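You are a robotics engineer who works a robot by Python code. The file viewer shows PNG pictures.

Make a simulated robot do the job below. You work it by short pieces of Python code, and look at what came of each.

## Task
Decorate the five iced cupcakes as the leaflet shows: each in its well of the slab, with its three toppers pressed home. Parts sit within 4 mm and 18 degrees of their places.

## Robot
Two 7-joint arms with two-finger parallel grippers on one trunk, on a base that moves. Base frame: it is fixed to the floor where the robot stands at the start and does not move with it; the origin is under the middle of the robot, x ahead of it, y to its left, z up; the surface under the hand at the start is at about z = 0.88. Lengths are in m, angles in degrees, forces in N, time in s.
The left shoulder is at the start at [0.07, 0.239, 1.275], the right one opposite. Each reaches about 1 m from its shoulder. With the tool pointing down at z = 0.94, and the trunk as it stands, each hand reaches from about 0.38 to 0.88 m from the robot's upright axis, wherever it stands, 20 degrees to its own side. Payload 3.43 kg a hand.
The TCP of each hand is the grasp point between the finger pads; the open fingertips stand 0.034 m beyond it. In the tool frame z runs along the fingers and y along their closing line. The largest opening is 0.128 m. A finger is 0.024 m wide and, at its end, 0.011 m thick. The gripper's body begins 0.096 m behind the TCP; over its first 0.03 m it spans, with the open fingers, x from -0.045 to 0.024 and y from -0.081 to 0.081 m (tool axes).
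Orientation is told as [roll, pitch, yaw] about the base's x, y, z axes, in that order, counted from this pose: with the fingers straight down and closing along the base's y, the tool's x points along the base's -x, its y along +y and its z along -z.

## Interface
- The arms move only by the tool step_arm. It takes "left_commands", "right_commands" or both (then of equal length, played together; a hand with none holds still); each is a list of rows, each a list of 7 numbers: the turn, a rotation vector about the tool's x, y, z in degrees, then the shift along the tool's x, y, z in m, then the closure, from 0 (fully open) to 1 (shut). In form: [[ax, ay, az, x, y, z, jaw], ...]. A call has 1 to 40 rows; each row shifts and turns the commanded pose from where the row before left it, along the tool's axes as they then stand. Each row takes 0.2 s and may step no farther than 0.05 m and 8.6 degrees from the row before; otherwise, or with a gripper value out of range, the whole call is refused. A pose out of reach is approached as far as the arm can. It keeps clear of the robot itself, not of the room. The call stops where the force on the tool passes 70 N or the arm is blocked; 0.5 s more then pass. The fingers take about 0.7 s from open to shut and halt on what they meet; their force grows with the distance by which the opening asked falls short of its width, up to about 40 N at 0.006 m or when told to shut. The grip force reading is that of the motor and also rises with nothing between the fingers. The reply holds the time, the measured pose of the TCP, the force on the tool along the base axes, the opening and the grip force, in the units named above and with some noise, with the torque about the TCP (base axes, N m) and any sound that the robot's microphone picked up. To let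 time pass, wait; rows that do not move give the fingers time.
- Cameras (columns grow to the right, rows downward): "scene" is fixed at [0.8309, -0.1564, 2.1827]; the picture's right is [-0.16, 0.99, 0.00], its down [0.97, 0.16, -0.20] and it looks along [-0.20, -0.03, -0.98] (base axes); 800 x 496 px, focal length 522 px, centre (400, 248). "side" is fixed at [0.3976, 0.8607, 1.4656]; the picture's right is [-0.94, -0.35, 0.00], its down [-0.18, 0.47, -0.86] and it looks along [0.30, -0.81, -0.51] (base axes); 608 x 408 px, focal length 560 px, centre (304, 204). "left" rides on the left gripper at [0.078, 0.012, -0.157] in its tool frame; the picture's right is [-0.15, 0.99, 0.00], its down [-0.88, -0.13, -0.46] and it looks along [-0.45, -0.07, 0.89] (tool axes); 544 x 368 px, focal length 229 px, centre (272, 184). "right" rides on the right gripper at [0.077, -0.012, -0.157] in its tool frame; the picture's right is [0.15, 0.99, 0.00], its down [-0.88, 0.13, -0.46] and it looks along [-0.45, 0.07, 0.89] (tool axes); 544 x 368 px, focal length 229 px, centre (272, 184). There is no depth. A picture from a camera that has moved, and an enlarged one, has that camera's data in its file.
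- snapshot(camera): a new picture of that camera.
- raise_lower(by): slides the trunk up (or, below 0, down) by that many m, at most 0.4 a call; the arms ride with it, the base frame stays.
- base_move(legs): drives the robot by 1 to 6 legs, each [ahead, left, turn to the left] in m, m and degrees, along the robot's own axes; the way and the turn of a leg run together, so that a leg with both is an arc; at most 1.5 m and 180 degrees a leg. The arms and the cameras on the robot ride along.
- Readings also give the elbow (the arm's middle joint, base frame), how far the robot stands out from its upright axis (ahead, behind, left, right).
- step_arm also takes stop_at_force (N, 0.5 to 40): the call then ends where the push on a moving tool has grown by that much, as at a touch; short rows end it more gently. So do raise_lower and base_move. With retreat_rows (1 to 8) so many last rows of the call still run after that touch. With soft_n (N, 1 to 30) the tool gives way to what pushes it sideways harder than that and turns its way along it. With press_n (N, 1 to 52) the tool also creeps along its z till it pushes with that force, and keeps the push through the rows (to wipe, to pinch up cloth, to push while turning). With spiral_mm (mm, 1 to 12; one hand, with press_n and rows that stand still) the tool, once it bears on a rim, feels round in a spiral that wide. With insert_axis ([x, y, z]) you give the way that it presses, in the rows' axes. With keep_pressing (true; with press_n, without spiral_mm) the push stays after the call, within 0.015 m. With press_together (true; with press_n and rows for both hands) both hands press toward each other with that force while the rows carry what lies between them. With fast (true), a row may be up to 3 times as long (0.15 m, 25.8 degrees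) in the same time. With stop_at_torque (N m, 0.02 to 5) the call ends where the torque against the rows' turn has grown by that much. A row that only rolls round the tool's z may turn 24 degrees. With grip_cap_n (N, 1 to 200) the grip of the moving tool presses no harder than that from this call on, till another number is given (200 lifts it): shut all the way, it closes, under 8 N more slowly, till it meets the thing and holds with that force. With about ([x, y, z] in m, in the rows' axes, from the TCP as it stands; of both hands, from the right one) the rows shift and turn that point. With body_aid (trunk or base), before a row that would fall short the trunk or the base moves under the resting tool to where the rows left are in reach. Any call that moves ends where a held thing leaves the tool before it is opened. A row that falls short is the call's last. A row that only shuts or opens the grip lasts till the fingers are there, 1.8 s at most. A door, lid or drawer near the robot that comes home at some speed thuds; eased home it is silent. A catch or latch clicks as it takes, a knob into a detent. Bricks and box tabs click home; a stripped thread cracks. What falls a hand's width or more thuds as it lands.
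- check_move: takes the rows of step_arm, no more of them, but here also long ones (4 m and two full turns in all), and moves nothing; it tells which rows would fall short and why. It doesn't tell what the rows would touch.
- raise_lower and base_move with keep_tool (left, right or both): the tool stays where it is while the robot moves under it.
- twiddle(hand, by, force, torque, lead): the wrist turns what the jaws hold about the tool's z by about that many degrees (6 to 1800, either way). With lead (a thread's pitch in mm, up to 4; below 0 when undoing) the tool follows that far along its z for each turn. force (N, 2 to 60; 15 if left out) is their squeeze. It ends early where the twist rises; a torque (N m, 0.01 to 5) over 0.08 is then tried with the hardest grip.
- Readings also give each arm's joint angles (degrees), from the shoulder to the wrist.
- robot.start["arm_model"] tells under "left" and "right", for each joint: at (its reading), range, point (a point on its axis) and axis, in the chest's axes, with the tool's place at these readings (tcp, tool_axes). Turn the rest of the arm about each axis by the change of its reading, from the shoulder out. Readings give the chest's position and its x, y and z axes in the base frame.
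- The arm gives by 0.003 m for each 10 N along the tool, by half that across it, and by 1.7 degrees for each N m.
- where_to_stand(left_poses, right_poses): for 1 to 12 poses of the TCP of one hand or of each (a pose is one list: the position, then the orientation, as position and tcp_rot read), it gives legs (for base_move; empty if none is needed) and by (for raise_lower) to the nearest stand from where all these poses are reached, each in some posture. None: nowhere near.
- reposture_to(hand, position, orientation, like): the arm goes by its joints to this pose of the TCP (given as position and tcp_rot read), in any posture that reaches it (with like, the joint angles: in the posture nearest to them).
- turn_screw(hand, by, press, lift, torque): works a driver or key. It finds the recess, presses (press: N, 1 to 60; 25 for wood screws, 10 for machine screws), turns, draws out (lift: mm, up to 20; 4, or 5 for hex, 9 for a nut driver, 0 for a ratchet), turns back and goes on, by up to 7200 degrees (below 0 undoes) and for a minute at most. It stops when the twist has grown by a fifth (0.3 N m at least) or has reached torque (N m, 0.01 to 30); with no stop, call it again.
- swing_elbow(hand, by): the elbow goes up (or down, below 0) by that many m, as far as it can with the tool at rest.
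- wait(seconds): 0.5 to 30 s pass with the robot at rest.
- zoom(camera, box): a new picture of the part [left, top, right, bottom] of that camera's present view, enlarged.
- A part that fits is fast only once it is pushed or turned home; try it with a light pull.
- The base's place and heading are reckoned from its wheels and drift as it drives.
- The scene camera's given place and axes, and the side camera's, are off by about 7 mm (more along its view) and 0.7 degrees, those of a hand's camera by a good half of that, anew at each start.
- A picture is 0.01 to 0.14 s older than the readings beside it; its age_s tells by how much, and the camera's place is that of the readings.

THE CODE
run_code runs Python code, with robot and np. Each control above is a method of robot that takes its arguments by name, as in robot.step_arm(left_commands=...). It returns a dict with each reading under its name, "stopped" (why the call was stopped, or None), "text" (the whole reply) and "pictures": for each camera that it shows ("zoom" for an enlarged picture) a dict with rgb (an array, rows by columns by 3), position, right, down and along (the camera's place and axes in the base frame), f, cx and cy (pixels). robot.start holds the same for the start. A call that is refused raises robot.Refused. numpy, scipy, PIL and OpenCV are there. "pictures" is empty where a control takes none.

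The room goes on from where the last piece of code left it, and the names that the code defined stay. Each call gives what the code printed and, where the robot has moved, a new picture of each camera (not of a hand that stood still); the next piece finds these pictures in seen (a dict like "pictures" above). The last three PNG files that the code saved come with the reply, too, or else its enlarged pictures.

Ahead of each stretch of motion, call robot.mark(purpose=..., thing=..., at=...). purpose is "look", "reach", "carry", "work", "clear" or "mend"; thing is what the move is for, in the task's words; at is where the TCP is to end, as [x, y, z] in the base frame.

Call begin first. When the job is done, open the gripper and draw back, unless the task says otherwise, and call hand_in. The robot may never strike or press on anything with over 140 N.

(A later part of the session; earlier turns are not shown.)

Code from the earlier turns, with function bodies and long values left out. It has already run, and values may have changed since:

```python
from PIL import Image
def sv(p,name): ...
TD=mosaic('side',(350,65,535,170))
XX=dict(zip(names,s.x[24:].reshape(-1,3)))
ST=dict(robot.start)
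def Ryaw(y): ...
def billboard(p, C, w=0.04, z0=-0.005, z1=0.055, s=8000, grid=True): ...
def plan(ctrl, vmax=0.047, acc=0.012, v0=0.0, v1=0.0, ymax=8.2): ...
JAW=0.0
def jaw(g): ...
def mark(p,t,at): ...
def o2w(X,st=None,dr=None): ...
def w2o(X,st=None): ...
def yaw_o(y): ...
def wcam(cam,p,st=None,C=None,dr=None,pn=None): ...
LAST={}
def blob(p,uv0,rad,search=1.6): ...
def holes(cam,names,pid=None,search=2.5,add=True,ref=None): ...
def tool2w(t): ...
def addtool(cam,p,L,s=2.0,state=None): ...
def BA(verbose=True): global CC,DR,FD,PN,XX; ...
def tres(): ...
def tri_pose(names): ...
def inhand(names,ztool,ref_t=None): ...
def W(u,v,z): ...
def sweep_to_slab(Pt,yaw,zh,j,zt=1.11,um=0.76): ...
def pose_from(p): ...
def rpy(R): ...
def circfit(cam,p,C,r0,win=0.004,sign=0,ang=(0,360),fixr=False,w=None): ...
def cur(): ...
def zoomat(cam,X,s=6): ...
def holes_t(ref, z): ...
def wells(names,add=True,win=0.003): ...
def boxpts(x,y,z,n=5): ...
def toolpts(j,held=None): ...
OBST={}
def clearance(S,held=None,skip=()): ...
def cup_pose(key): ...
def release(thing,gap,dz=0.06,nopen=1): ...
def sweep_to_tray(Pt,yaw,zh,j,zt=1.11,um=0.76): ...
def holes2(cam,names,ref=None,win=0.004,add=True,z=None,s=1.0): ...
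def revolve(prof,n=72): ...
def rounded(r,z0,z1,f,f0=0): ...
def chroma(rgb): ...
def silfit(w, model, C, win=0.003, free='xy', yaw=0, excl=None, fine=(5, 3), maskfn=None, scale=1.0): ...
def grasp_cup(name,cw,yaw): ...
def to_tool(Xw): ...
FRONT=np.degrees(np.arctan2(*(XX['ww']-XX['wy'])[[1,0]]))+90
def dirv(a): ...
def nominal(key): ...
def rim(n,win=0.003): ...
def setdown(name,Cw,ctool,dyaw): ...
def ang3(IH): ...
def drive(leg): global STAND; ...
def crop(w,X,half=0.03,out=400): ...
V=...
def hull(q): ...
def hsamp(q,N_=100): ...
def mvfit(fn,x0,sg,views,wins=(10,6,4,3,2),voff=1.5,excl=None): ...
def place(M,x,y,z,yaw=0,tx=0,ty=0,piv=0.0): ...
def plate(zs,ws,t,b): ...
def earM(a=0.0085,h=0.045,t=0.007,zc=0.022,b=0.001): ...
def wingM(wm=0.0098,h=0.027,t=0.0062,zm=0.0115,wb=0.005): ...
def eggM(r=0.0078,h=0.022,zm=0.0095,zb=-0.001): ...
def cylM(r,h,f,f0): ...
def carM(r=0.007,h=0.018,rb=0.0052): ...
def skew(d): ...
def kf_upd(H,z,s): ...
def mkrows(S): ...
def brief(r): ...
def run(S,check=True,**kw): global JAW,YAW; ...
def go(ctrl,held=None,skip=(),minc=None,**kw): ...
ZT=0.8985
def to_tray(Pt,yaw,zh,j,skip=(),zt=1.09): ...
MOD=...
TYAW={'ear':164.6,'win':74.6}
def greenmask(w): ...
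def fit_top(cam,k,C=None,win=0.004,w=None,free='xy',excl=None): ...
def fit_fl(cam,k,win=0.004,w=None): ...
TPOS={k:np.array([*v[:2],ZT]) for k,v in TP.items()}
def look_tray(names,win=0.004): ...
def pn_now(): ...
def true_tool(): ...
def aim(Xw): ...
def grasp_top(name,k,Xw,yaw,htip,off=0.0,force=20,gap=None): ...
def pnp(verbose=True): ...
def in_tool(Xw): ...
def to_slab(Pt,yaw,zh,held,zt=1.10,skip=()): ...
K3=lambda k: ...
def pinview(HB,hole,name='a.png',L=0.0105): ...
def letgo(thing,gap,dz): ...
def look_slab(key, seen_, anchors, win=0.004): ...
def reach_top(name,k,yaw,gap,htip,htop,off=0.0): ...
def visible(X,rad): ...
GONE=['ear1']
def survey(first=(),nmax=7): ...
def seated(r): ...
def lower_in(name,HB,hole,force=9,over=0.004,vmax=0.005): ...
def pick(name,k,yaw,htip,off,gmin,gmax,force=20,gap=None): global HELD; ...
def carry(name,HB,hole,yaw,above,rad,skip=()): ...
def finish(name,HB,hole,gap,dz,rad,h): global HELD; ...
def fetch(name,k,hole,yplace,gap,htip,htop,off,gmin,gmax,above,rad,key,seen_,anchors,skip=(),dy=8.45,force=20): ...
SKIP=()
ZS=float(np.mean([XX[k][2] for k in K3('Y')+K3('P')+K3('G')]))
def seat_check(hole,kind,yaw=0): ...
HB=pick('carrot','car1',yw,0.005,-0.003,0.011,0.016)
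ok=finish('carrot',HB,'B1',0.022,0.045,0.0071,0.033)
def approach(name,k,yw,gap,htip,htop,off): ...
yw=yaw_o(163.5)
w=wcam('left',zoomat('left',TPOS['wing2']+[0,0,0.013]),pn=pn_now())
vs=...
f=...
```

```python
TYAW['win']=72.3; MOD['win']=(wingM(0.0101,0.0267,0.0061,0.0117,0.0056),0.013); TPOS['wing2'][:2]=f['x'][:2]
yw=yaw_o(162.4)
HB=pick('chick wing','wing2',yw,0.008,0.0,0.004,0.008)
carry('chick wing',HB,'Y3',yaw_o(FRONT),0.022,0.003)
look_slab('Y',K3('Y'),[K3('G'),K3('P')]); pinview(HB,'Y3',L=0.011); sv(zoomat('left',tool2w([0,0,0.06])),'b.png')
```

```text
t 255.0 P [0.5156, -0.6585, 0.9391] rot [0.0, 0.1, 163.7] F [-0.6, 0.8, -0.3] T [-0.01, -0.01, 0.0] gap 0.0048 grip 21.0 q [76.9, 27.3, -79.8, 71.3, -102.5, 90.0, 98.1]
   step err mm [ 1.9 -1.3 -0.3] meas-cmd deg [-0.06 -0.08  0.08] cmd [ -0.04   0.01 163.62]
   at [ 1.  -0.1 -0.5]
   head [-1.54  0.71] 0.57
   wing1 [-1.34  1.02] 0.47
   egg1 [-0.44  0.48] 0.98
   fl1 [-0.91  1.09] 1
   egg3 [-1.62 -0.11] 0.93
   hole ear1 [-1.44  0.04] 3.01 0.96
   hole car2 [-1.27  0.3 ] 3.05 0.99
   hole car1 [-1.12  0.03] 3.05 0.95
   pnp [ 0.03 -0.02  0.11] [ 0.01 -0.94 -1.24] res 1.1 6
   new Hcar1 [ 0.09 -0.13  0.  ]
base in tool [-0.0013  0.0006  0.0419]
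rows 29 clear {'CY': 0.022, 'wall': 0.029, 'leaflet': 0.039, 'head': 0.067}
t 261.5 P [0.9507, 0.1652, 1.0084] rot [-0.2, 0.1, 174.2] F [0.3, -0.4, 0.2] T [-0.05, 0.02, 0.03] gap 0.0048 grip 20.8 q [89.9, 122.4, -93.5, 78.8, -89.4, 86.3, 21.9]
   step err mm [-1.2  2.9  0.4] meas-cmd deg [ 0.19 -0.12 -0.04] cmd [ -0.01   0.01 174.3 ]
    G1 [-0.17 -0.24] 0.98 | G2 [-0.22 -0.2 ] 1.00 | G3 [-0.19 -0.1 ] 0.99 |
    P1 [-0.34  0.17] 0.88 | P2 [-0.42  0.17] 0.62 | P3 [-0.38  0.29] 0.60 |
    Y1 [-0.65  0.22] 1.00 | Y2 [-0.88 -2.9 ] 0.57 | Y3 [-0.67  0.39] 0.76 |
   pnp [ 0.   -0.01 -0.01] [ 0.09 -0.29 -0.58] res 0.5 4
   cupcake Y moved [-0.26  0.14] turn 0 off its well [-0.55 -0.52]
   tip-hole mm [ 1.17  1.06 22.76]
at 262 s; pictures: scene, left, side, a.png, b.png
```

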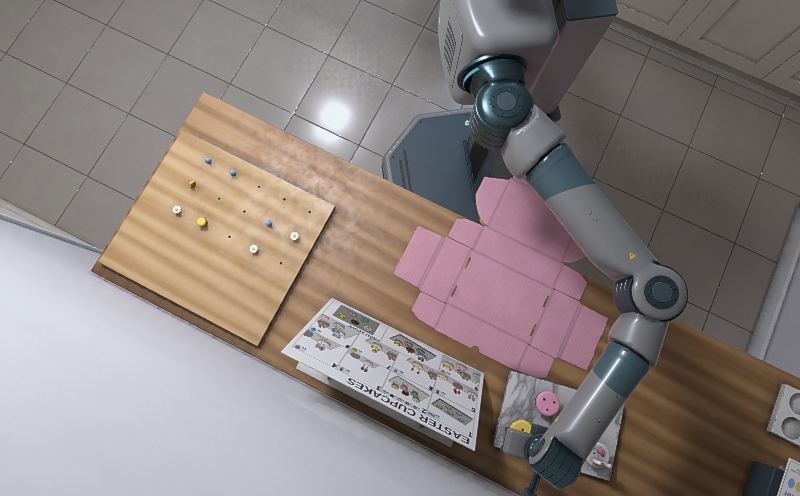

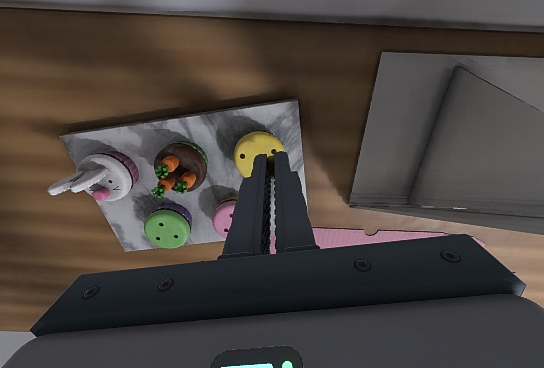

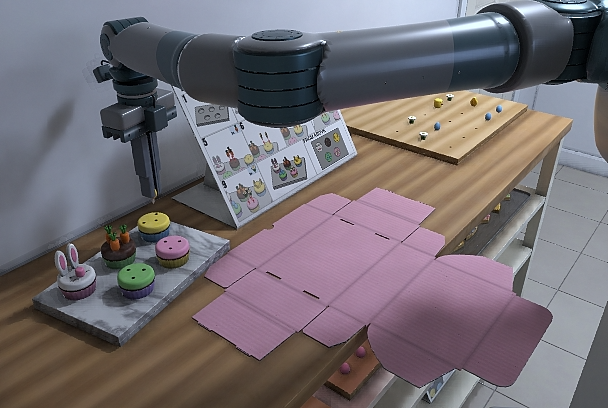

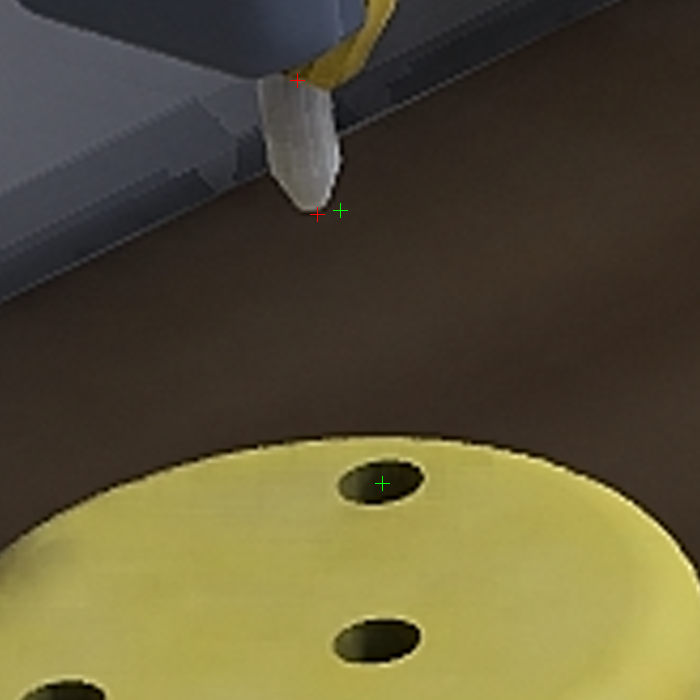

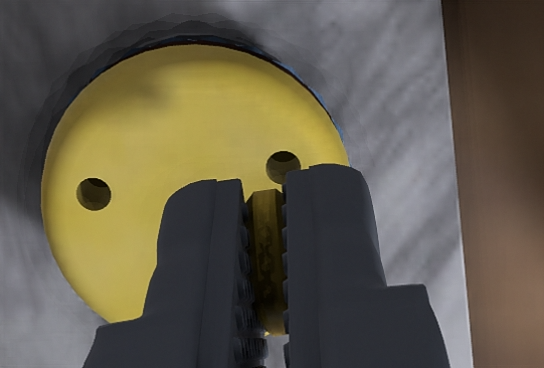

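```python
ok=finish('chick wing',HB,'Y3',0.016,0.04,0.010,0.027)
assert ok
Image.open('a.png').save('d.png')
look_slab('Y',['Y1'],[K3('G')])
yw=yaw_o(162.4)
o=approach('chick wing','wing1',yw,0.02,0.008,0.027,0.0); assert o['wing1']['inl']>0.45
HB=pick('chick wing','wing1',yw,0.008,0.0,0.004,0.008)
carry('chick wing',HB,'Y1',yaw_o(FRONT),0.026,0.003,skip=('topY3',))
look_slab('Y',['Y1'],[K3('G'),K3('P')]); pinview(HB,'Y1',L=0.011); sv(zoomat('left',tool2w([0,0,0.06])),'b.png'); Image.open('d.png').save('c.png')
```

```text
t 263.7 P [0.9495, 0.1623, 0.9743] rot [-0.2, 0.5, 174.1] F [1.5, 1.2, 7.0] T [0.07, -0.04, -0.01] gap 0.0048 grip 21.3 q [91.8, 122.2, -99.0, 78.6, -89.8, 82.2, 22.0]
    ['heard: snap']
   step err mm [-0.1 -1.8  3.7] meas-cmd deg [ 0.14 -0.5  -0.19] cmd [ -0.01   0.01 174.3 ]
   to home mm [-0.1 -1.8 -0.3]
t 267.2 P [0.9504, 0.1618, 1.0098] rot [-0.2, 0.1, 174.2] F [-0.3, -0.8, 0.1] T [0.0, -0.05, 0.01] gap 0.0158 grip 0.1 q [88.4, 122.6, -92.8, 79.4, -88.6, 86.0, 22.3]
   step err mm [ 0.9 -0.5 -4.5] meas-cmd deg [ 0.18 -0.11 -0.1 ] cmd [ -0.01   0.01 174.3 ]
    G1 [-3.34  1.04] 1.00 | G2 [-3.2   0.96] 0.98 | G3 [-3.35  0.9 ] 0.99 |
    Y1 [-2.32  0.15] 1.00 |
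   pnp [ 0.03 -0.01  0.01] [-0.59 -2.54  0.01] res 0.1 3
   cupcake Y moved [ 0.51 -0.13] turn 0 off its well [-0.04 -0.66]
rows 28 clear {'wing1': 0.017, 'topY3': 0.023, 'wall': 0.032, 'leaflet': 0.035}
t 274.0 P [0.4929, -0.7302, 0.974] rot [0.0, 0.2, 163.7] F [0.1, -0.5, -0.3] T [0.01, 0.01, 0.03] gap 0.0198 grip 0.0 q [81.6, 15.0, -80.1, 49.6, -101.3, 90.2, 88.9]
   step err mm [-2.9  0.9  0.9] meas-cmd deg [-0.06 -0.19  0.11] cmd [  0.03   0.02 163.52]
   wing1 [-0.57  1.12] 0.72
   fl1 [-0.45  1.16] 1
   head [-0.77  1.25] 0.66
   egg3 [-1.08  1.46] 0.98
   fl2 [-0.78  1.89] 1
   hole car2 [-0.92  1.35] 3.07 1.0
   hole car1 [-1.34  1.5 ] 3.06 0.99
   hole wing2 [-0.74  1.15] 3.06 0.92
   pnp [0.04 0.02 0.15] [ 0.43 -0.79 -0.07] res 1.5 7
   new Hwing2 [ 0.06 -0.03  0.  ]
   target wing1 [0.1  0.17]
t 276.6 P [0.4929, -0.7294, 0.9377] rot [-0.1, 0.3, 163.7] F [0.7, -0.5, 0.0] T [-0.02, 0.01, -0.02] gap 0.005 grip 21.0 q [79.1, 14.4, -80.9, 48.3, -102.3, 87.6, 88.3]
   step err mm [ 1.  -0.1 -1.2] meas-cmd deg [ 0.04 -0.3   0.28] cmd [  0.03   0.02 163.42]
   at [ 0.2  0.8 -3. ]
   fl1 [-0.74  1.22] 1
   head [-1.28  0.53] 0.53
   egg3 [-1.21 -1.28] 0.85
   hole car2 [-0.82 -0.44] 3.03 1.0
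   hole car1 [-0.41 -0.52] 3.02 1.0
   hole wing2 [-0.49  0.18] 3.04 0.92
   pnp [ 0.01 -0.02  0.11] [ 0.62 -0.26 -1.93] res 0.9 5
base in tool [-0.0004  0.0008  0.0409]
rows 31 clear {'CY': 0.026, 'wall': 0.036, 'topB3': 0.037, 'topB2': 0.049}
t 284.1 P [0.9534, 0.1959, 1.0123] rot [-0.2, -0.2, 174.1] F [-0.2, -0.2, -0.5] T [-0.02, -0.02, 0.03] gap 0.005 grip 20.9 q [90.2, 123.5, -93.8, 75.2, -89.2, 86.4, 17.1]
   step err mm [ 0.  -0.1  0.7] meas-cmd deg [ 0.22  0.18 -0.14] cmd [ -0.03  -0.03 174.24]
    G1 [-0.79 -2.02] 1.00 | G2 [-0.85 -1.93] 1.00 | G3 [-0.76 -1.91] 1.00 |
    P1 [ 0.27 -2.41] 0.44 | P2 [-4.04 -3.92] 0.47 | P3 [-0.65 -1.24] 0.70 |
    Y1 [-1.09 -1.35] 1.00 |
   pnp [ 0.   -0.03  0.01] [-1.8  -0.26 -0.43] res 0.2 3
   cupcake Y moved [-0.24  0.41] turn 0 off its well [-0.28 -0.25]
   tip-hole mm [ 0.45 -0.62 26.61]
at 284 s; pictures: scene, left, side, a.png, b.png, c.png
```

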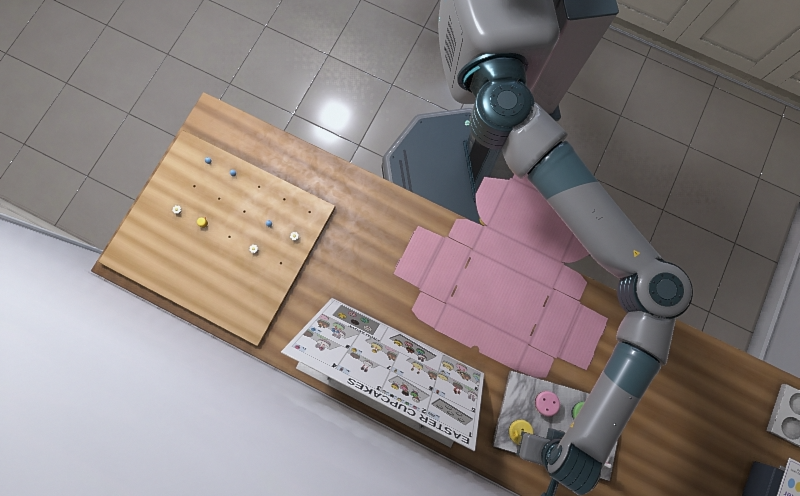

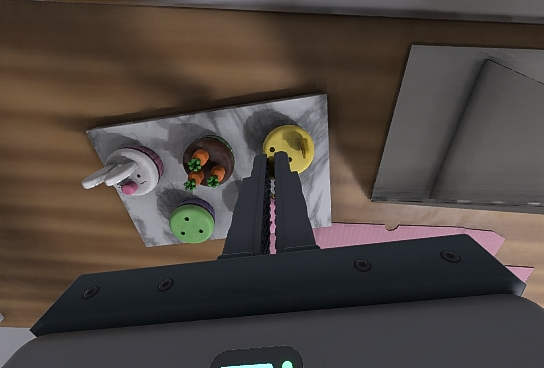

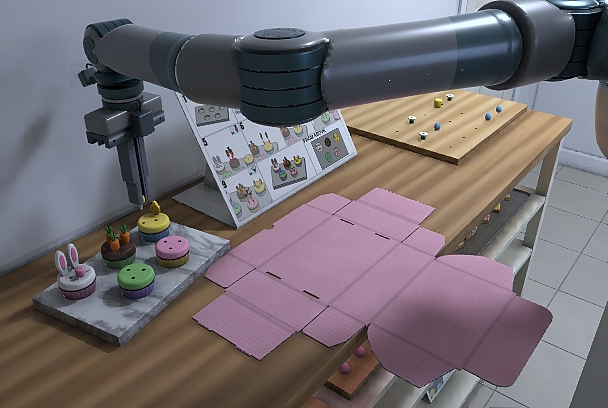

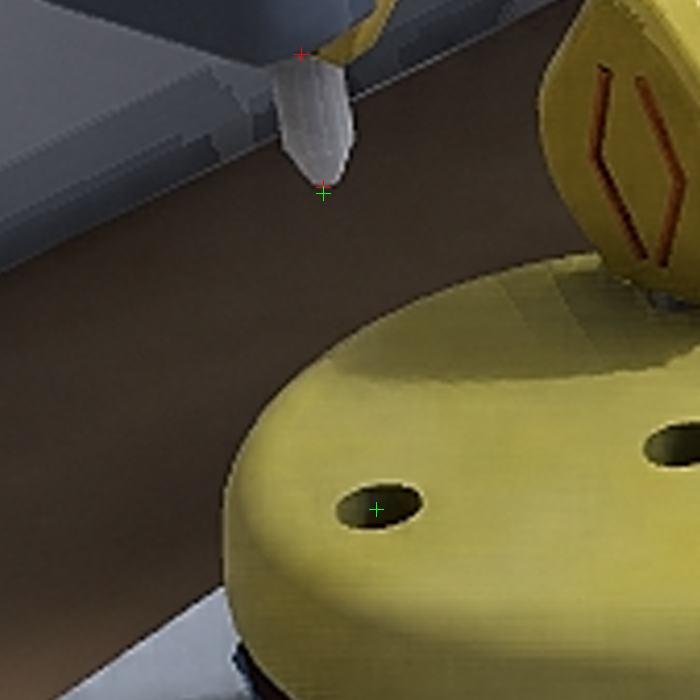

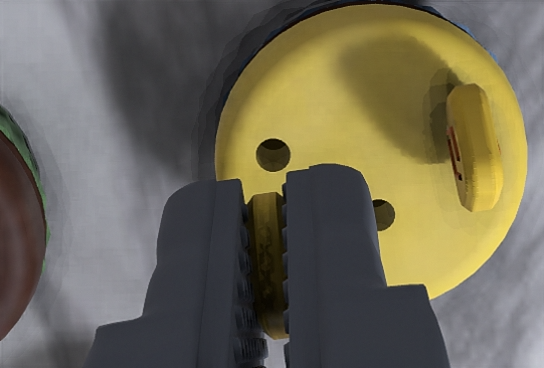

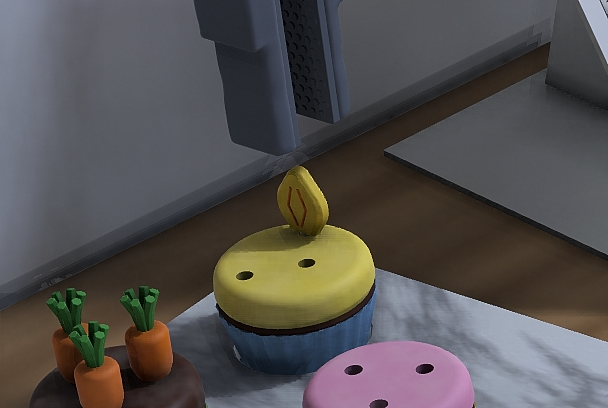

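```python
ok=finish('chick wing',HB,'Y1',0.016,0.04,0.010,0.027)
assert ok
Image.open('a.png').save('d.png')
hs=holes2('side',['Y2'],add=False)
fa=seat_check('Y1','win',FRONT-90); fb=seat_check('Y3','win',FRONT-90)
yw=yaw_o(162.2)-90
o=approach('chick head','head',yw,0.036,0.016,0.024,0.0)
Image.open('d.png').save('c.png')
w=wcam('side',TD); Image.fromarray(billboard(w,TPOS['head'],w=0.05,z0=-0.005,z1=0.035,s=14000)).save('b.png')
```

```text
t 286.4 P [0.9516, 0.1969, 0.9744] rot [0.0, 0.3, 174.1] F [1.2, 1.8, 6.8] T [0.02, -0.05, 0.0] gap 0.005 grip 21.2 q [94.1, 123.4, -100.4, 74.6, -90.5, 82.5, 17.0]
    ['heard: snap']
   step err mm [-1.4  0.4  3.7] meas-cmd deg [-0.06 -0.32 -0.14] cmd [ -0.03  -0.03 174.24]
   to home mm [-1.4  0.4 -0.3]
t 289.1 P [0.9517, 0.1955, 1.0098] rot [0.0, 0.0, 174.1] F [-0.2, -0.6, 0.0] T [-0.01, 0.01, -0.02] gap 0.0163 grip 0.0 q [90.2, 123.7, -94.3, 75.5, -89.2, 86.0, 17.2]
   step err mm [ 0.1 -1.4 -4.6] meas-cmd deg [-0.03 -0.02 -0.14] cmd [ -0.03  -0.03 174.24]
   side Y2 [-0.14 -0.54] r 2.98 inl 0.86
   seat Y1 [-0.33 -0.27  0.69] 0.68
   seat Y3 [-0.11 -0.09  1.36] 0.63
rows 27 clear {'head': 0.018, 'topY1': 0.023, 'topY3': 0.023, 'topB3': 0.034}
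t 295.9 P [0.5889, -0.6809, 0.9715] rot [-0.2, 0.0, 73.6] F [0.1, -0.1, 0.2] T [0.01, 0.03, 0.0] gap 0.0364 grip 0.1 q [80.7, 27.0, -80.6, 57.8, -100.0, 89.7, -4.9]
   step err mm [2.6 1.1 1.1] meas-cmd deg [-0.06 -0.19  0.21] cmd [-0.03  0.03 73.45]
   head [-0.62 -0.17] 0.71
   fl1 [-0.28  0.33] 1
   egg2 [ 0.02 -0.26] 0.99
   egg1 [ 0.16 -0.03] 0.95
   hole car1 [-0.41 -0.01] 3.05 1.0
   hole wing2 [-0.18 -0.08] 3.05 0.98
   hole wing1 [-0.11  0.16] 3.05 1.0
   pnp [ 0.01 -0.04  0.01] [-0.25  0.2  -0.41] res 1.9 6
   new Hwing1 [0.13 0.04 0.  ]
   target head [-0.19 -0.24]
at 296 s; pictures: scene, left, side, a.png, c.png, b.png
```

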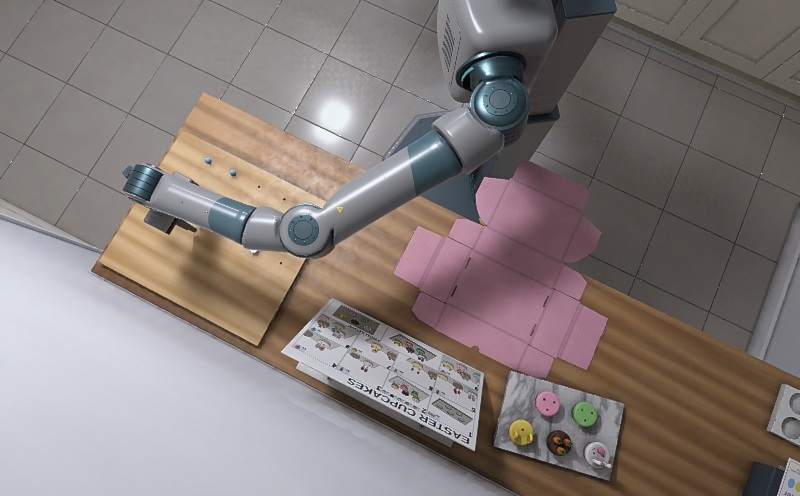

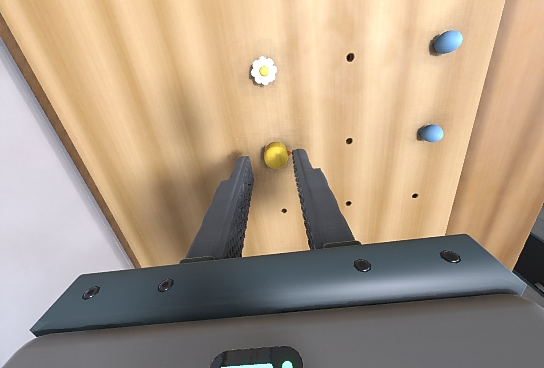

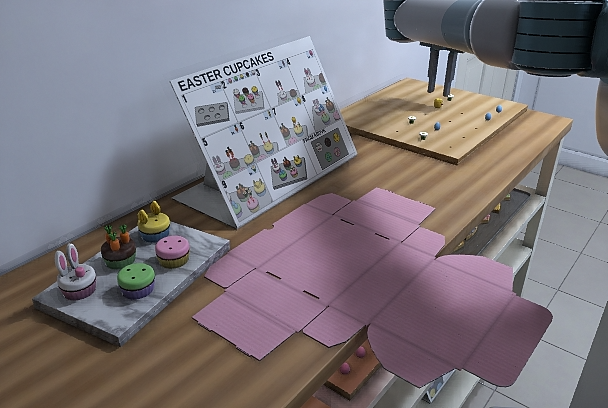

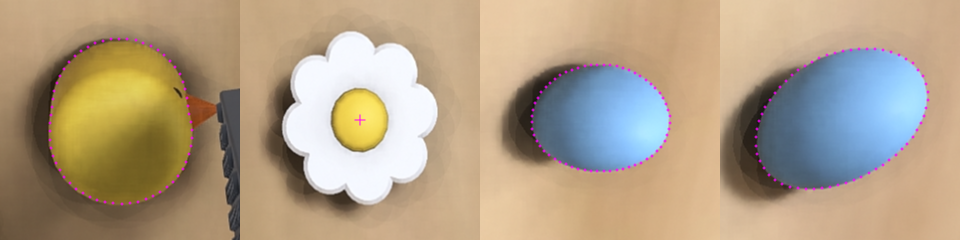

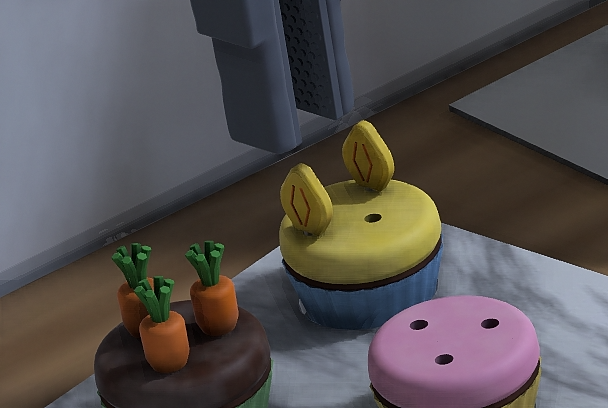

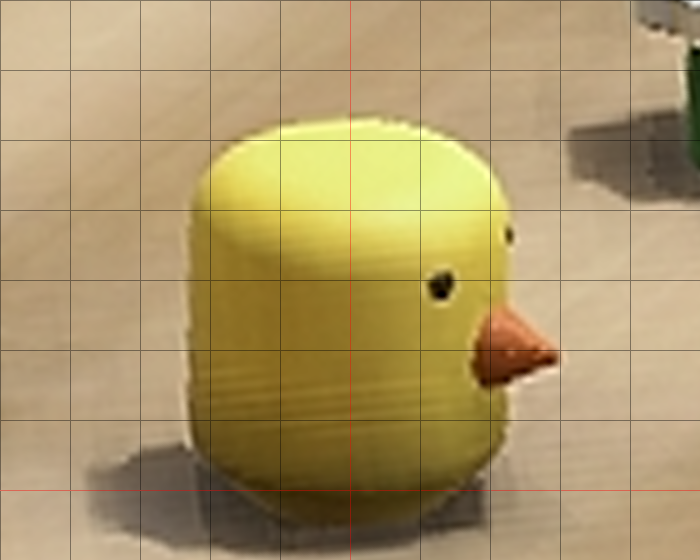

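```python
P,R,y=cur(); t=aim([*TPOS['head'][:2],ZT+0.0157+0.034]); mark('reach','chick head',t)
r=run(plan([[*P,y,JAW],[*t[:2],P[2]-0.006,yw,JAW],[*t[:2],P[2]-0.014,yw,JAW],[*t,yw,jaw(0.033)]],acc=0.008))
HELD=['head']; survey(); e=in_tool(TPOS['head']); print('head base in tool',e)
P,R,y=cur(); d=np.array([e[0] if abs(e[0])>0.0007 else 0,0,(e[2]-0.0497) if abs(e[2]-0.0497)>0.001 else 0]); t=P+R@d
S=([[*t,y,JAW]] if np.abs(d).max()>0 else [])+[[*t,y,1.0]]
r=run(S,grip_cap_n=25); assert 0.019<r['left_finger_gap']<0.025
survey(); HB=in_tool(TPOS['head']); print('base in tool',HB)
sv(zoomat('left',tool2w([0,0,0.035])),'b.png'); sv(zoomat('side',tool2w([0,0,0.035])),'c.png')
```

```text
t 297.2 P [0.5846, -0.6798, 0.9482] rot [-0.2, -0.1, 73.6] F [0.1, 0.0, -0.4] T [0.0, -0.01, 0.02] gap 0.0332 grip 0.0 q [79.0, 26.6, -81.0, 57.5, -100.7, 88.0, -4.7]
   step err mm [-1.4 -0.6  0.3] meas-cmd deg [ 0.07 -0.2   0.24] cmd [-0.03  0.03 73.36]
   fl1 [ 0.16 -0.4 ] 1
   egg2 [-0.07 -0.86] 0.96
   egg1 [ 0.09 -0.88] 0.99
   hole car1 [-0.53 -0.47] 3.05 1.0
   hole wing2 [-0.05 -0.62] 3.07 0.98
   hole wing1 [-0.05 -0.69] 3.06 1.0
   pnp [-0.   -0.05  0.11] [0.33 0.26 0.49] res 0.9 6
head base in tool [-0.0008 -0.0006  0.0498]
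t 298.4 P [0.5862, -0.6777, 0.9489] rot [-0.2, -0.3, 73.5] F [0.4, 0.2, 0.2] T [0.0, 0.01, 0.02] gap 0.0202 grip 23.7 q [79.0, 26.7, -81.1, 57.6, -100.7, 88.1, -4.7]
   step err mm [1.4 1.4 0.7] meas-cmd deg [ 0.26 -0.26  0.14] cmd [-0.03  0.03 73.36]
   fl1 [1.29 0.06] 1
   egg2 [ 1.32 -0.33] 0.97
   egg1 [ 1.41 -0.25] 0.99
   hole car2 [ 1.17 -0.24] 3.06 1.0
   hole car1 [0.96 0.01] 3.05 1.0
   hole wing2 [ 1.28 -0.17] 3.06 0.97
   hole wing1 [ 1.22 -0.15] 3.06 1.0
   pnp [-0.01 -0.03  0.03] [ 1.22 -0.48 -0.14] res 0.9 7
base in tool [ 0.0011 -0.0002  0.0497]
at 298 s; pictures: scene, left, side, a.png, b.png, c.png
```

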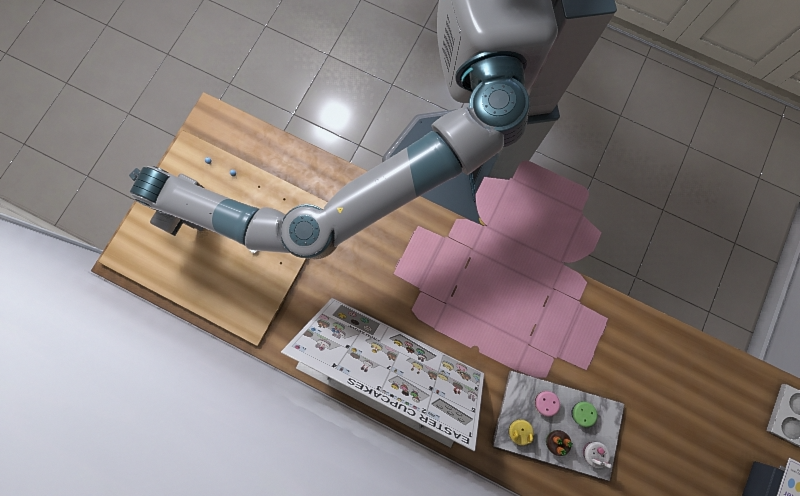

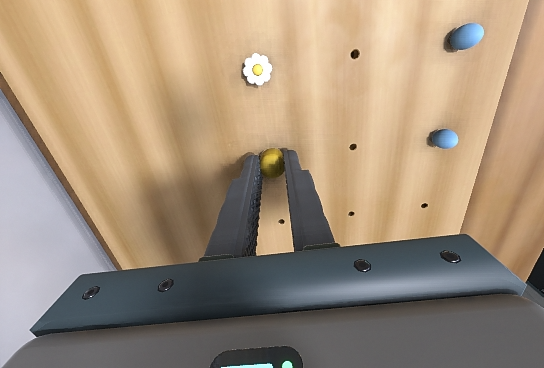

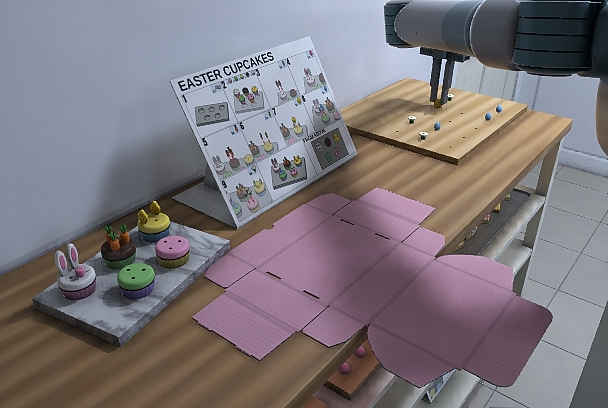

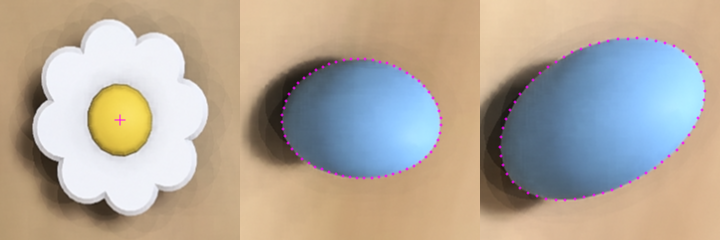

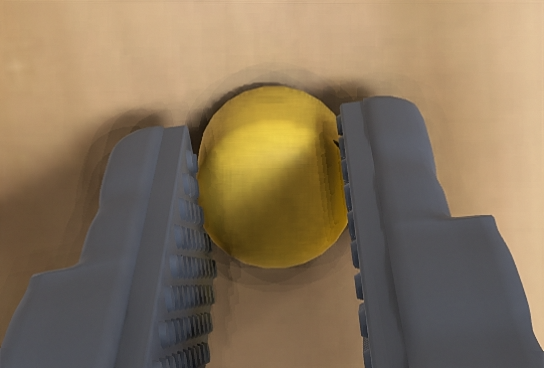

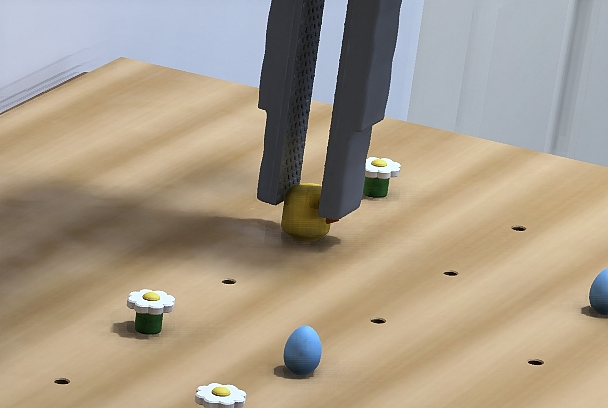

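```python
GONE.append('head'); OBST.pop('head'); HB[1]=0
carry('chick head',HB,'Y2',yaw_o(FRONT-90-3.3),0.033,0.008,skip=('topY1','topY3'))
look_slab('Y',['Y2'],[K3('P')]); pinview(HB,'Y2',L=0.011); p=zoomat('left',tool2w([0,0,0.07])); w=wcam('left',p,pn=pn_now())
ims=[]; WP={}
for k in('Y1','Y3'):
    f=silfit(w,MOD['win'][0],np.r_[XX[k][:2],ZS],win=0.002,free='xya',yaw=FRONT-90); print(k,((f['C']-XX[k])*1e3).round(2),f['yaw'],f['inl']); ims.append(f['im'])
Image.fromarray(np.hstack(ims)).save('b.png')
Pt,Rt=true_tool(); print('head axis',Pt+Rt@HB,[ (k,((XX[k]-XX['Y2'])@Rt+HB).round(4)) for k in ('Y1','Y3')])
```

```text
rows 29 clear {'CY': 0.033, 'leaflet': 0.047, 'Cpink': 0.057, 'topB3': 0.062}
t 305.3 P [0.9343, 0.1832, 1.0276] rot [0.0, 0.1, 81.1] F [-0.4, 1.0, 0.0] T [0.0, 0.0, 0.02] gap 0.0202 grip 23.7 q [89.2, 125.6, -91.4, 81.1, -89.2, 88.0, -72.1]
   step err mm [-1.6 -0.8 -0.5] meas-cmd deg [-0.1   0.02  0.16] cmd [-0.    0.01 80.98]
    P1 [-1.56 -0.76] 1.00 | P2 [-1.61 -0.66] 1.00 | P3 [-1.49 -0.68] 1.00 |
    Y2 [-1.84 -0.86] 1.00 |
   pnp [-0.02 -0.02  0.01] [-1.25  0.96  0.17] res 0.2 3
   cupcake Y moved [-0.27 -0.26] turn 0 off its well [-0.55 -0.5 ]
   tip-hole mm [-1.62  1.76 32.98]
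Y1 [-0.59  1.43 -0.  ] 83.7827005918179 0.4
Y3 [0.37 0.12 0.01] 87.49051516289052 0.45
head axis [0.9421 0.1634 0.9778] [('Y1', array([-0.0165, -0.013 ,  0.0497])), ('Y3', array([ 0.017 , -0.015 ,  0.0498]))]
at 305 s; pictures: scene, left, side, a.png, b.png
```

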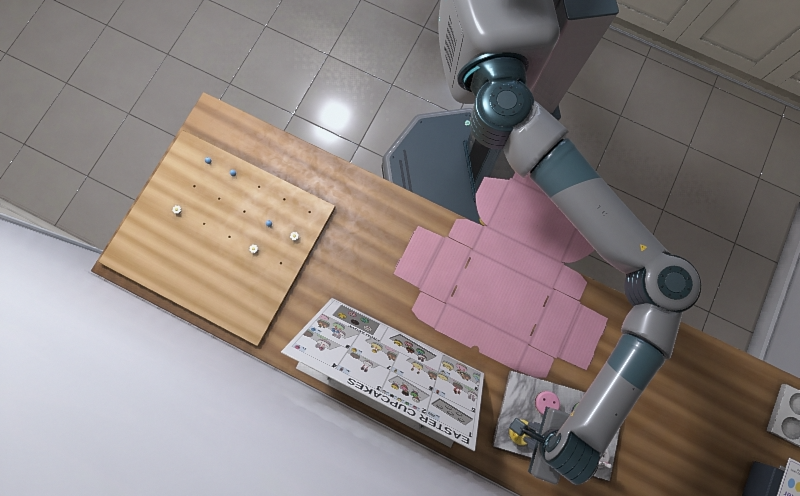

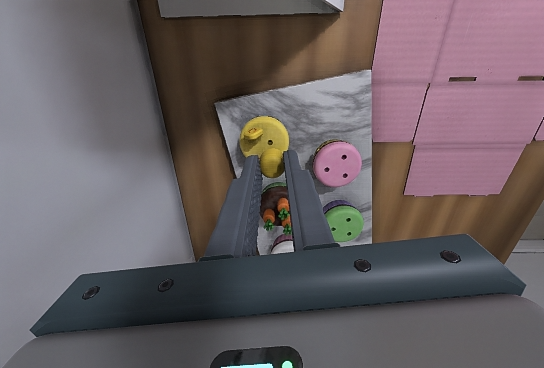

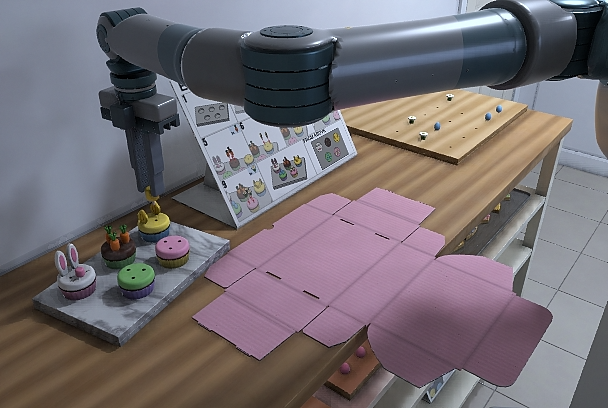

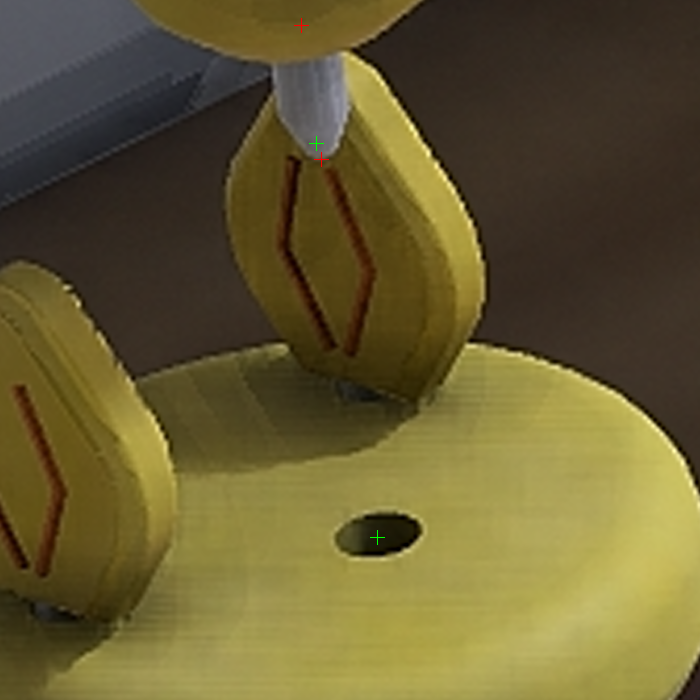

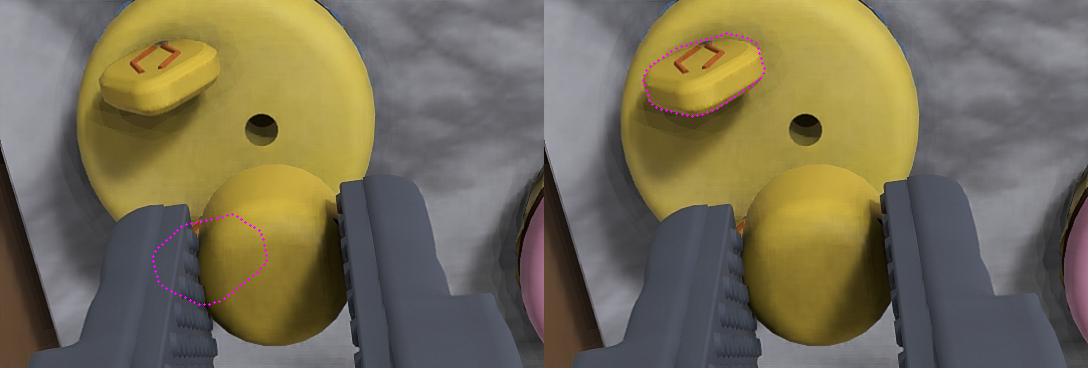

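```python
P,R,y=cur(); Pt,Rt=true_tool(); t=aim(XX['Y2']-Rt@HB); mark('carry','chick head',t)
r=run(plan([[*P,y,JAW],[*t[:2],P[2]-0.003,y,JAW],[*t[:2],P[2]-0.008,y,JAW],[*t[:2],t[2]+0.0145,y,JAW]],vmax=0.012,acc=0.008))
look_slab('Y',[],[K3('P')]); pinview(HB,'Y2',L=0.011)
print([(k,in_tool(XX[k]).round(4)) for k in K3('Y')]); sv(zoomat('left',tool2w([0,0,0.05])),'b.png')
```

```text
t 306.4 P [0.935, 0.1819, 0.998] rot [0.0, 0.1, 81.1] F [-0.2, -0.1, 0.2] T [0.01, 0.0, 0.02] gap 0.0202 grip 23.7 q [90.6, 125.1, -96.1, 80.5, -89.3, 84.3, -72.1]
   step err mm [-1.   0.5 -0.1] meas-cmd deg [-0.08  0.02  0.12] cmd [-0.    0.01 80.98]
    P1 [-0.2  -1.15] 1.00 | P2 [-0.28 -1.06] 1.00 | P3 [-0.15 -1.04] 1.00 |
   pnp [-0.01 -0.    0.01] [-0.06  0.91 -0.13] res 0.2 3
   tip-hole mm [-0.39 -0.83  4.29]
[('Y1', array([-0.0175, -0.0132,  0.065 ])), ('Y2', array([ 0.0002, -0.0002,  0.065 ])), ('Y3', array([ 0.0161, -0.0152,  0.0651]))]
at 306 s; pictures: scene, left, side, a.png, b.png
```

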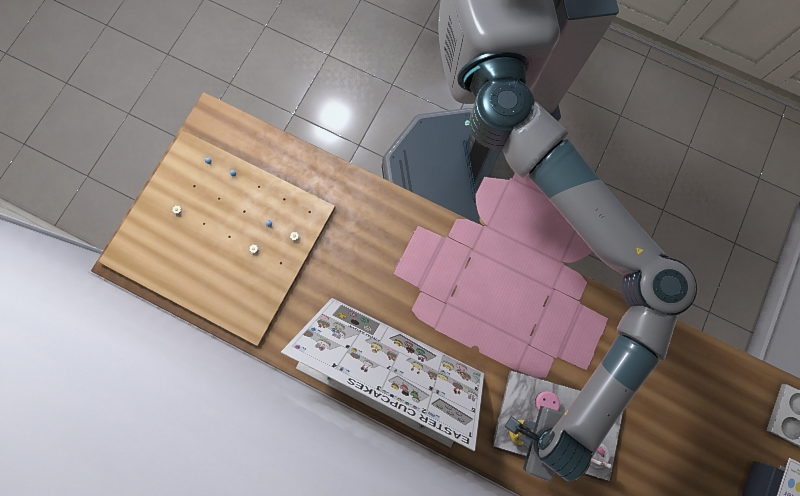

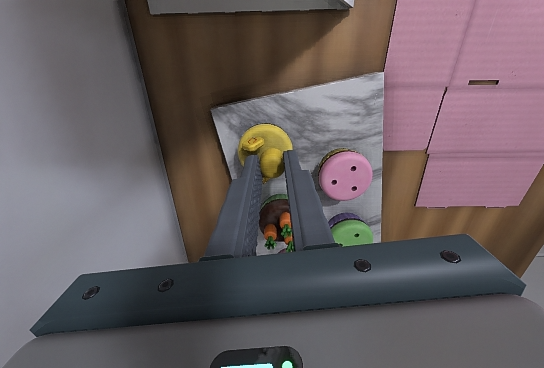

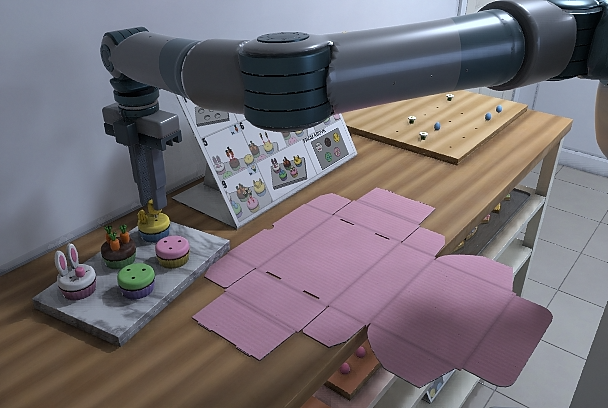

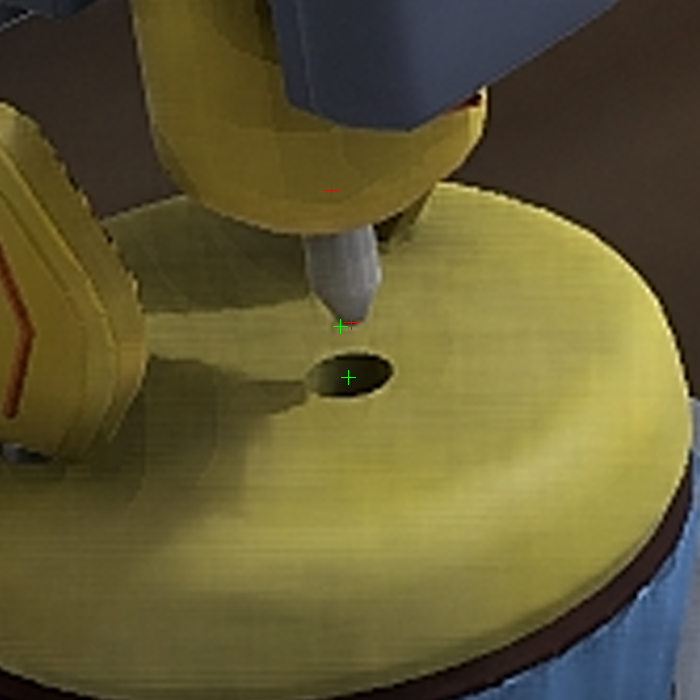

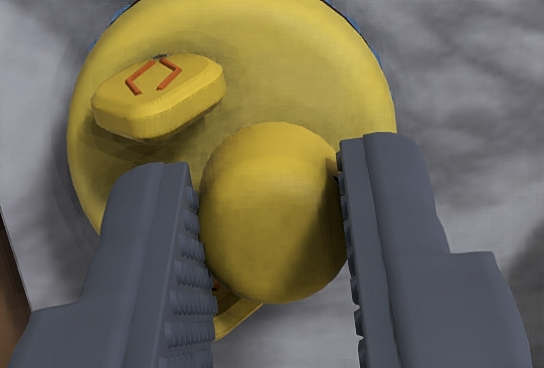

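```python
P,R,y=cur(); Pt,Rt=true_tool(); t=aim(XX['Y2']-Rt@HB); t[:2]=P[:2]+0.6*(t[:2]-P[:2]); mark('work','chick head',t); r0=np.array(ST['left_position'])
r=run(plan([[*P,y,JAW],[*t[:2],P[2]-0.002,y,JAW],[*t[:2],P[2]-0.005,y,JAW],[*t[:2],t[2]-0.004,y,JAW]],vmax=0.005),stop_at_force=9); LAST['home']=r0+t-P
print('to home',(np.array(r['left_position'])-LAST['home'])*1e3)
if seated(r) and 'snap' in r['text']:
    r=letgo('chick head',0.031,0.03); OBST['topY2']=(XX['Y2'].copy(),0.0115,ZS+0.024); HELD=[]
sv(zoomat('side',XX['Y2']+[0,0,0.012],5),'a.png'); sv(zoomat('left',XX['Y2']+[0,0,0.01]),'b.png')
```

```text
t 307.8 P [0.9361, 0.1822, 0.9821] rot [-0.2, -0.1, 81.1] F [2.7, 1.3, 8.8] T [0.06, -0.1, 0.0] gap 0.0202 grip 23.2 q [91.3, 124.8, -98.8, 80.2, -89.5, 82.0, -72.1]
    ['heard: snap']
   step err mm [ 0.9 -0.2  3.4] meas-cmd deg [ 0.08 -0.21  0.12] cmd [-0.    0.01 80.98]
to home [ 0.8785 -0.1761 -0.6068]
t 310.5 P [0.936, 0.1821, 1.0093] rot [-0.1, -0.1, 81.1] F [0.1, -0.7, -0.4] T [0.01, -0.01, -0.02] gap 0.0315 grip 0.1 q [88.6, 125.1, -94.4, 80.9, -88.5, 84.5, -71.8]
   step err mm [-0.1 -0.1 -2.8] meas-cmd deg [ 0.1  -0.11  0.12] cmd [-0.    0.01 80.98]
at 310 s; pictures: scene, left, side, a.png, b.png
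```

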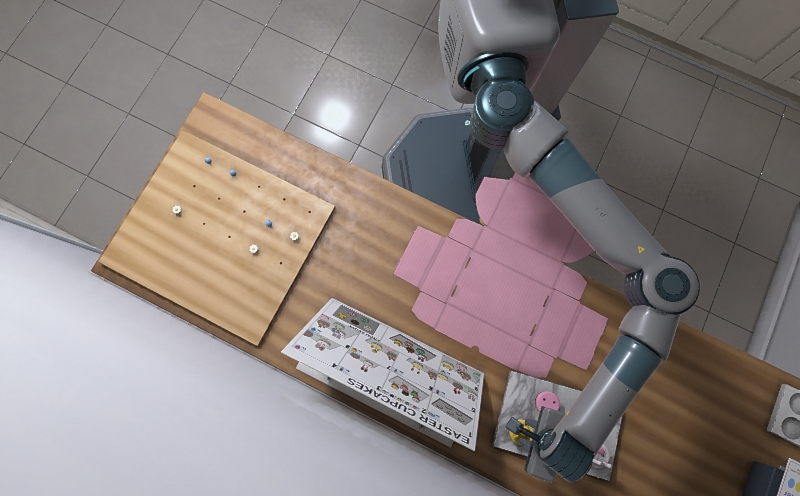

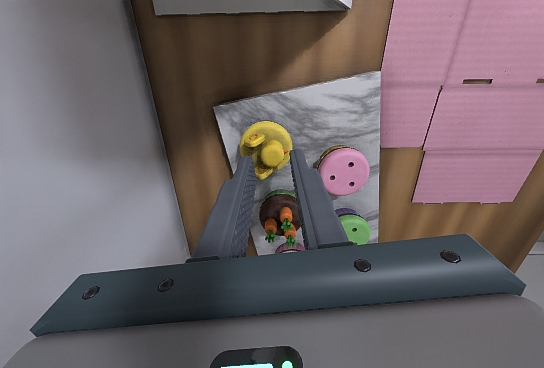

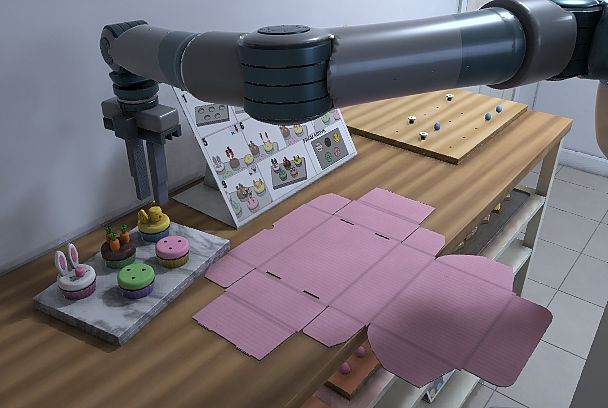

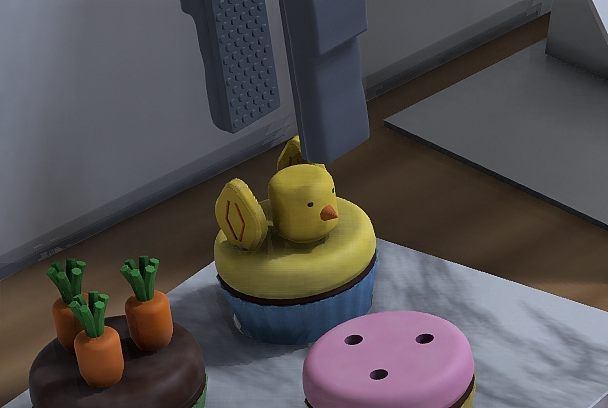

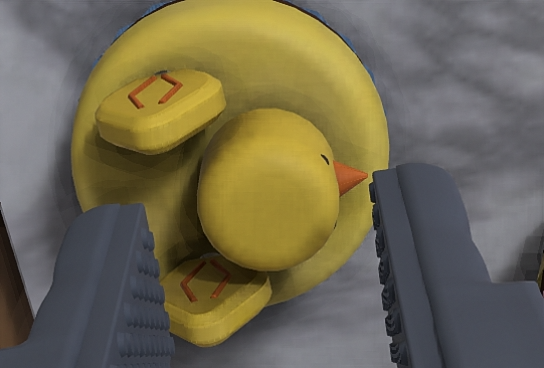

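```python
DY=FRONT-162.3
HB=fetch('egg','egg3','G3',FRONT-60,0.028,0.004,0.022,0.0,0.012,0.018,0.026,0.005,'G',K3('G'),[K3('P')],dy=DY)
```

```text
rows 24 clear {'egg3': 0.018, 'topY3': 0.02, 'topY1': 0.02, 'topY2': 0.024}
t 316.7 P [0.5554, -0.5135, 0.9684] rot [-0.3, -0.1, 103.1] F [-0.1, -0.2, -0.5] T [0.02, 0.01, 0.01] gap 0.0278 grip 0.1 q [73.8, 47.4, -76.7, 101.7, -100.7, 93.4, 47.3]
   step err mm [-0.8  0.9 -2.1] meas-cmd deg [ 0.17 -0.27 -0.39] cmd [ -0.07  -0.03 103.44]
   egg3 [-0.56 -0.33] 0.87
   fl2 [-0.55 -0.23] 1
   hole ear1 [-0.65  0.01] 3.05 0.92
   hole nose [-0.41 -0.21] 3.09 0.94
   hole car2 [-0.35 -0.27] 3.05 0.99
   hole car1 [-0.6  -0.15] 3.06 1.0
   pnp [ 0.   -0.02 -0.02] [-0.41  0.1   0.27] res 0.9 6
   target egg3 [-0.08 -0.17]
t 318.9 P [0.5572, -0.5141, 0.9363] rot [-0.4, 0.0, 103.7] F [0.1, -0.3, -0.4] T [0.0, 0.0, 0.02] gap 0.0143 grip 18.4 q [71.6, 47.1, -78.6, 100.5, -103.0, 90.2, 47.3]
   step err mm [ 1.2 -0.9  1.5] meas-cmd deg [ 0.05 -0.33 -0.05] cmd [ -0.07  -0.03 103.75]
   at [ 0.6  0.3 -0.6]
   fl2 [-0.27 -0.21] 1
   hole ear1 [0.   0.18] 3.06 0.97
   hole nose [-0.12 -0.36] 3.06 0.9
   hole car2 [0.18 0.01] 3.05 1.0
   hole car1 [0.11 0.14] 3.06 1.0
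   pnp [ 0.01 -0.02 -0.06] [ 0.11  0.15 -0.29] res 1.1 5
base in tool [-0.      0.0004  0.0379]
rows 28 clear {'CG': 0.026, 'Cpink': 0.049, 'topB1': 0.053, 'CB': 0.059}
t 325.7 P [0.8698, 0.3126, 1.0085] rot [-0.4, 0.0, 114.3] F [0.3, -0.9, 0.5] T [0.0, 0.01, 0.02] gap 0.0143 grip 17.8 q [92.6, 139.3, -93.3, 82.1, -91.9, 87.8, -51.5]
   step err mm [ 1.   0.5 -0.4] meas-cmd deg [ 0.16 -0.36  0.06] cmd [ -0.03   0.03 114.23]
    P1 [0.36 0.14] 1.00 | P2 [0.35 0.12] 1.00 | P3 [0.34 0.15] 1.00 |
    G1 [-0.78  0.8 ] 0.48 | G2 [0.41 0.09] 1.00 | G3 [0.4  0.13] 1.00 |
   pnp [0.   0.01 0.  ] [ 0.35 -0.03 -0.04] res 0.1 3
   cupcake G moved [ 0.03 -0.02] turn -0.08 off its well [-0.54 -0.98]
   tip-hole mm [ 0.34  0.89 26.32]
at 326 s; pictures: scene, left, side, c.png, a.png, b.png
```

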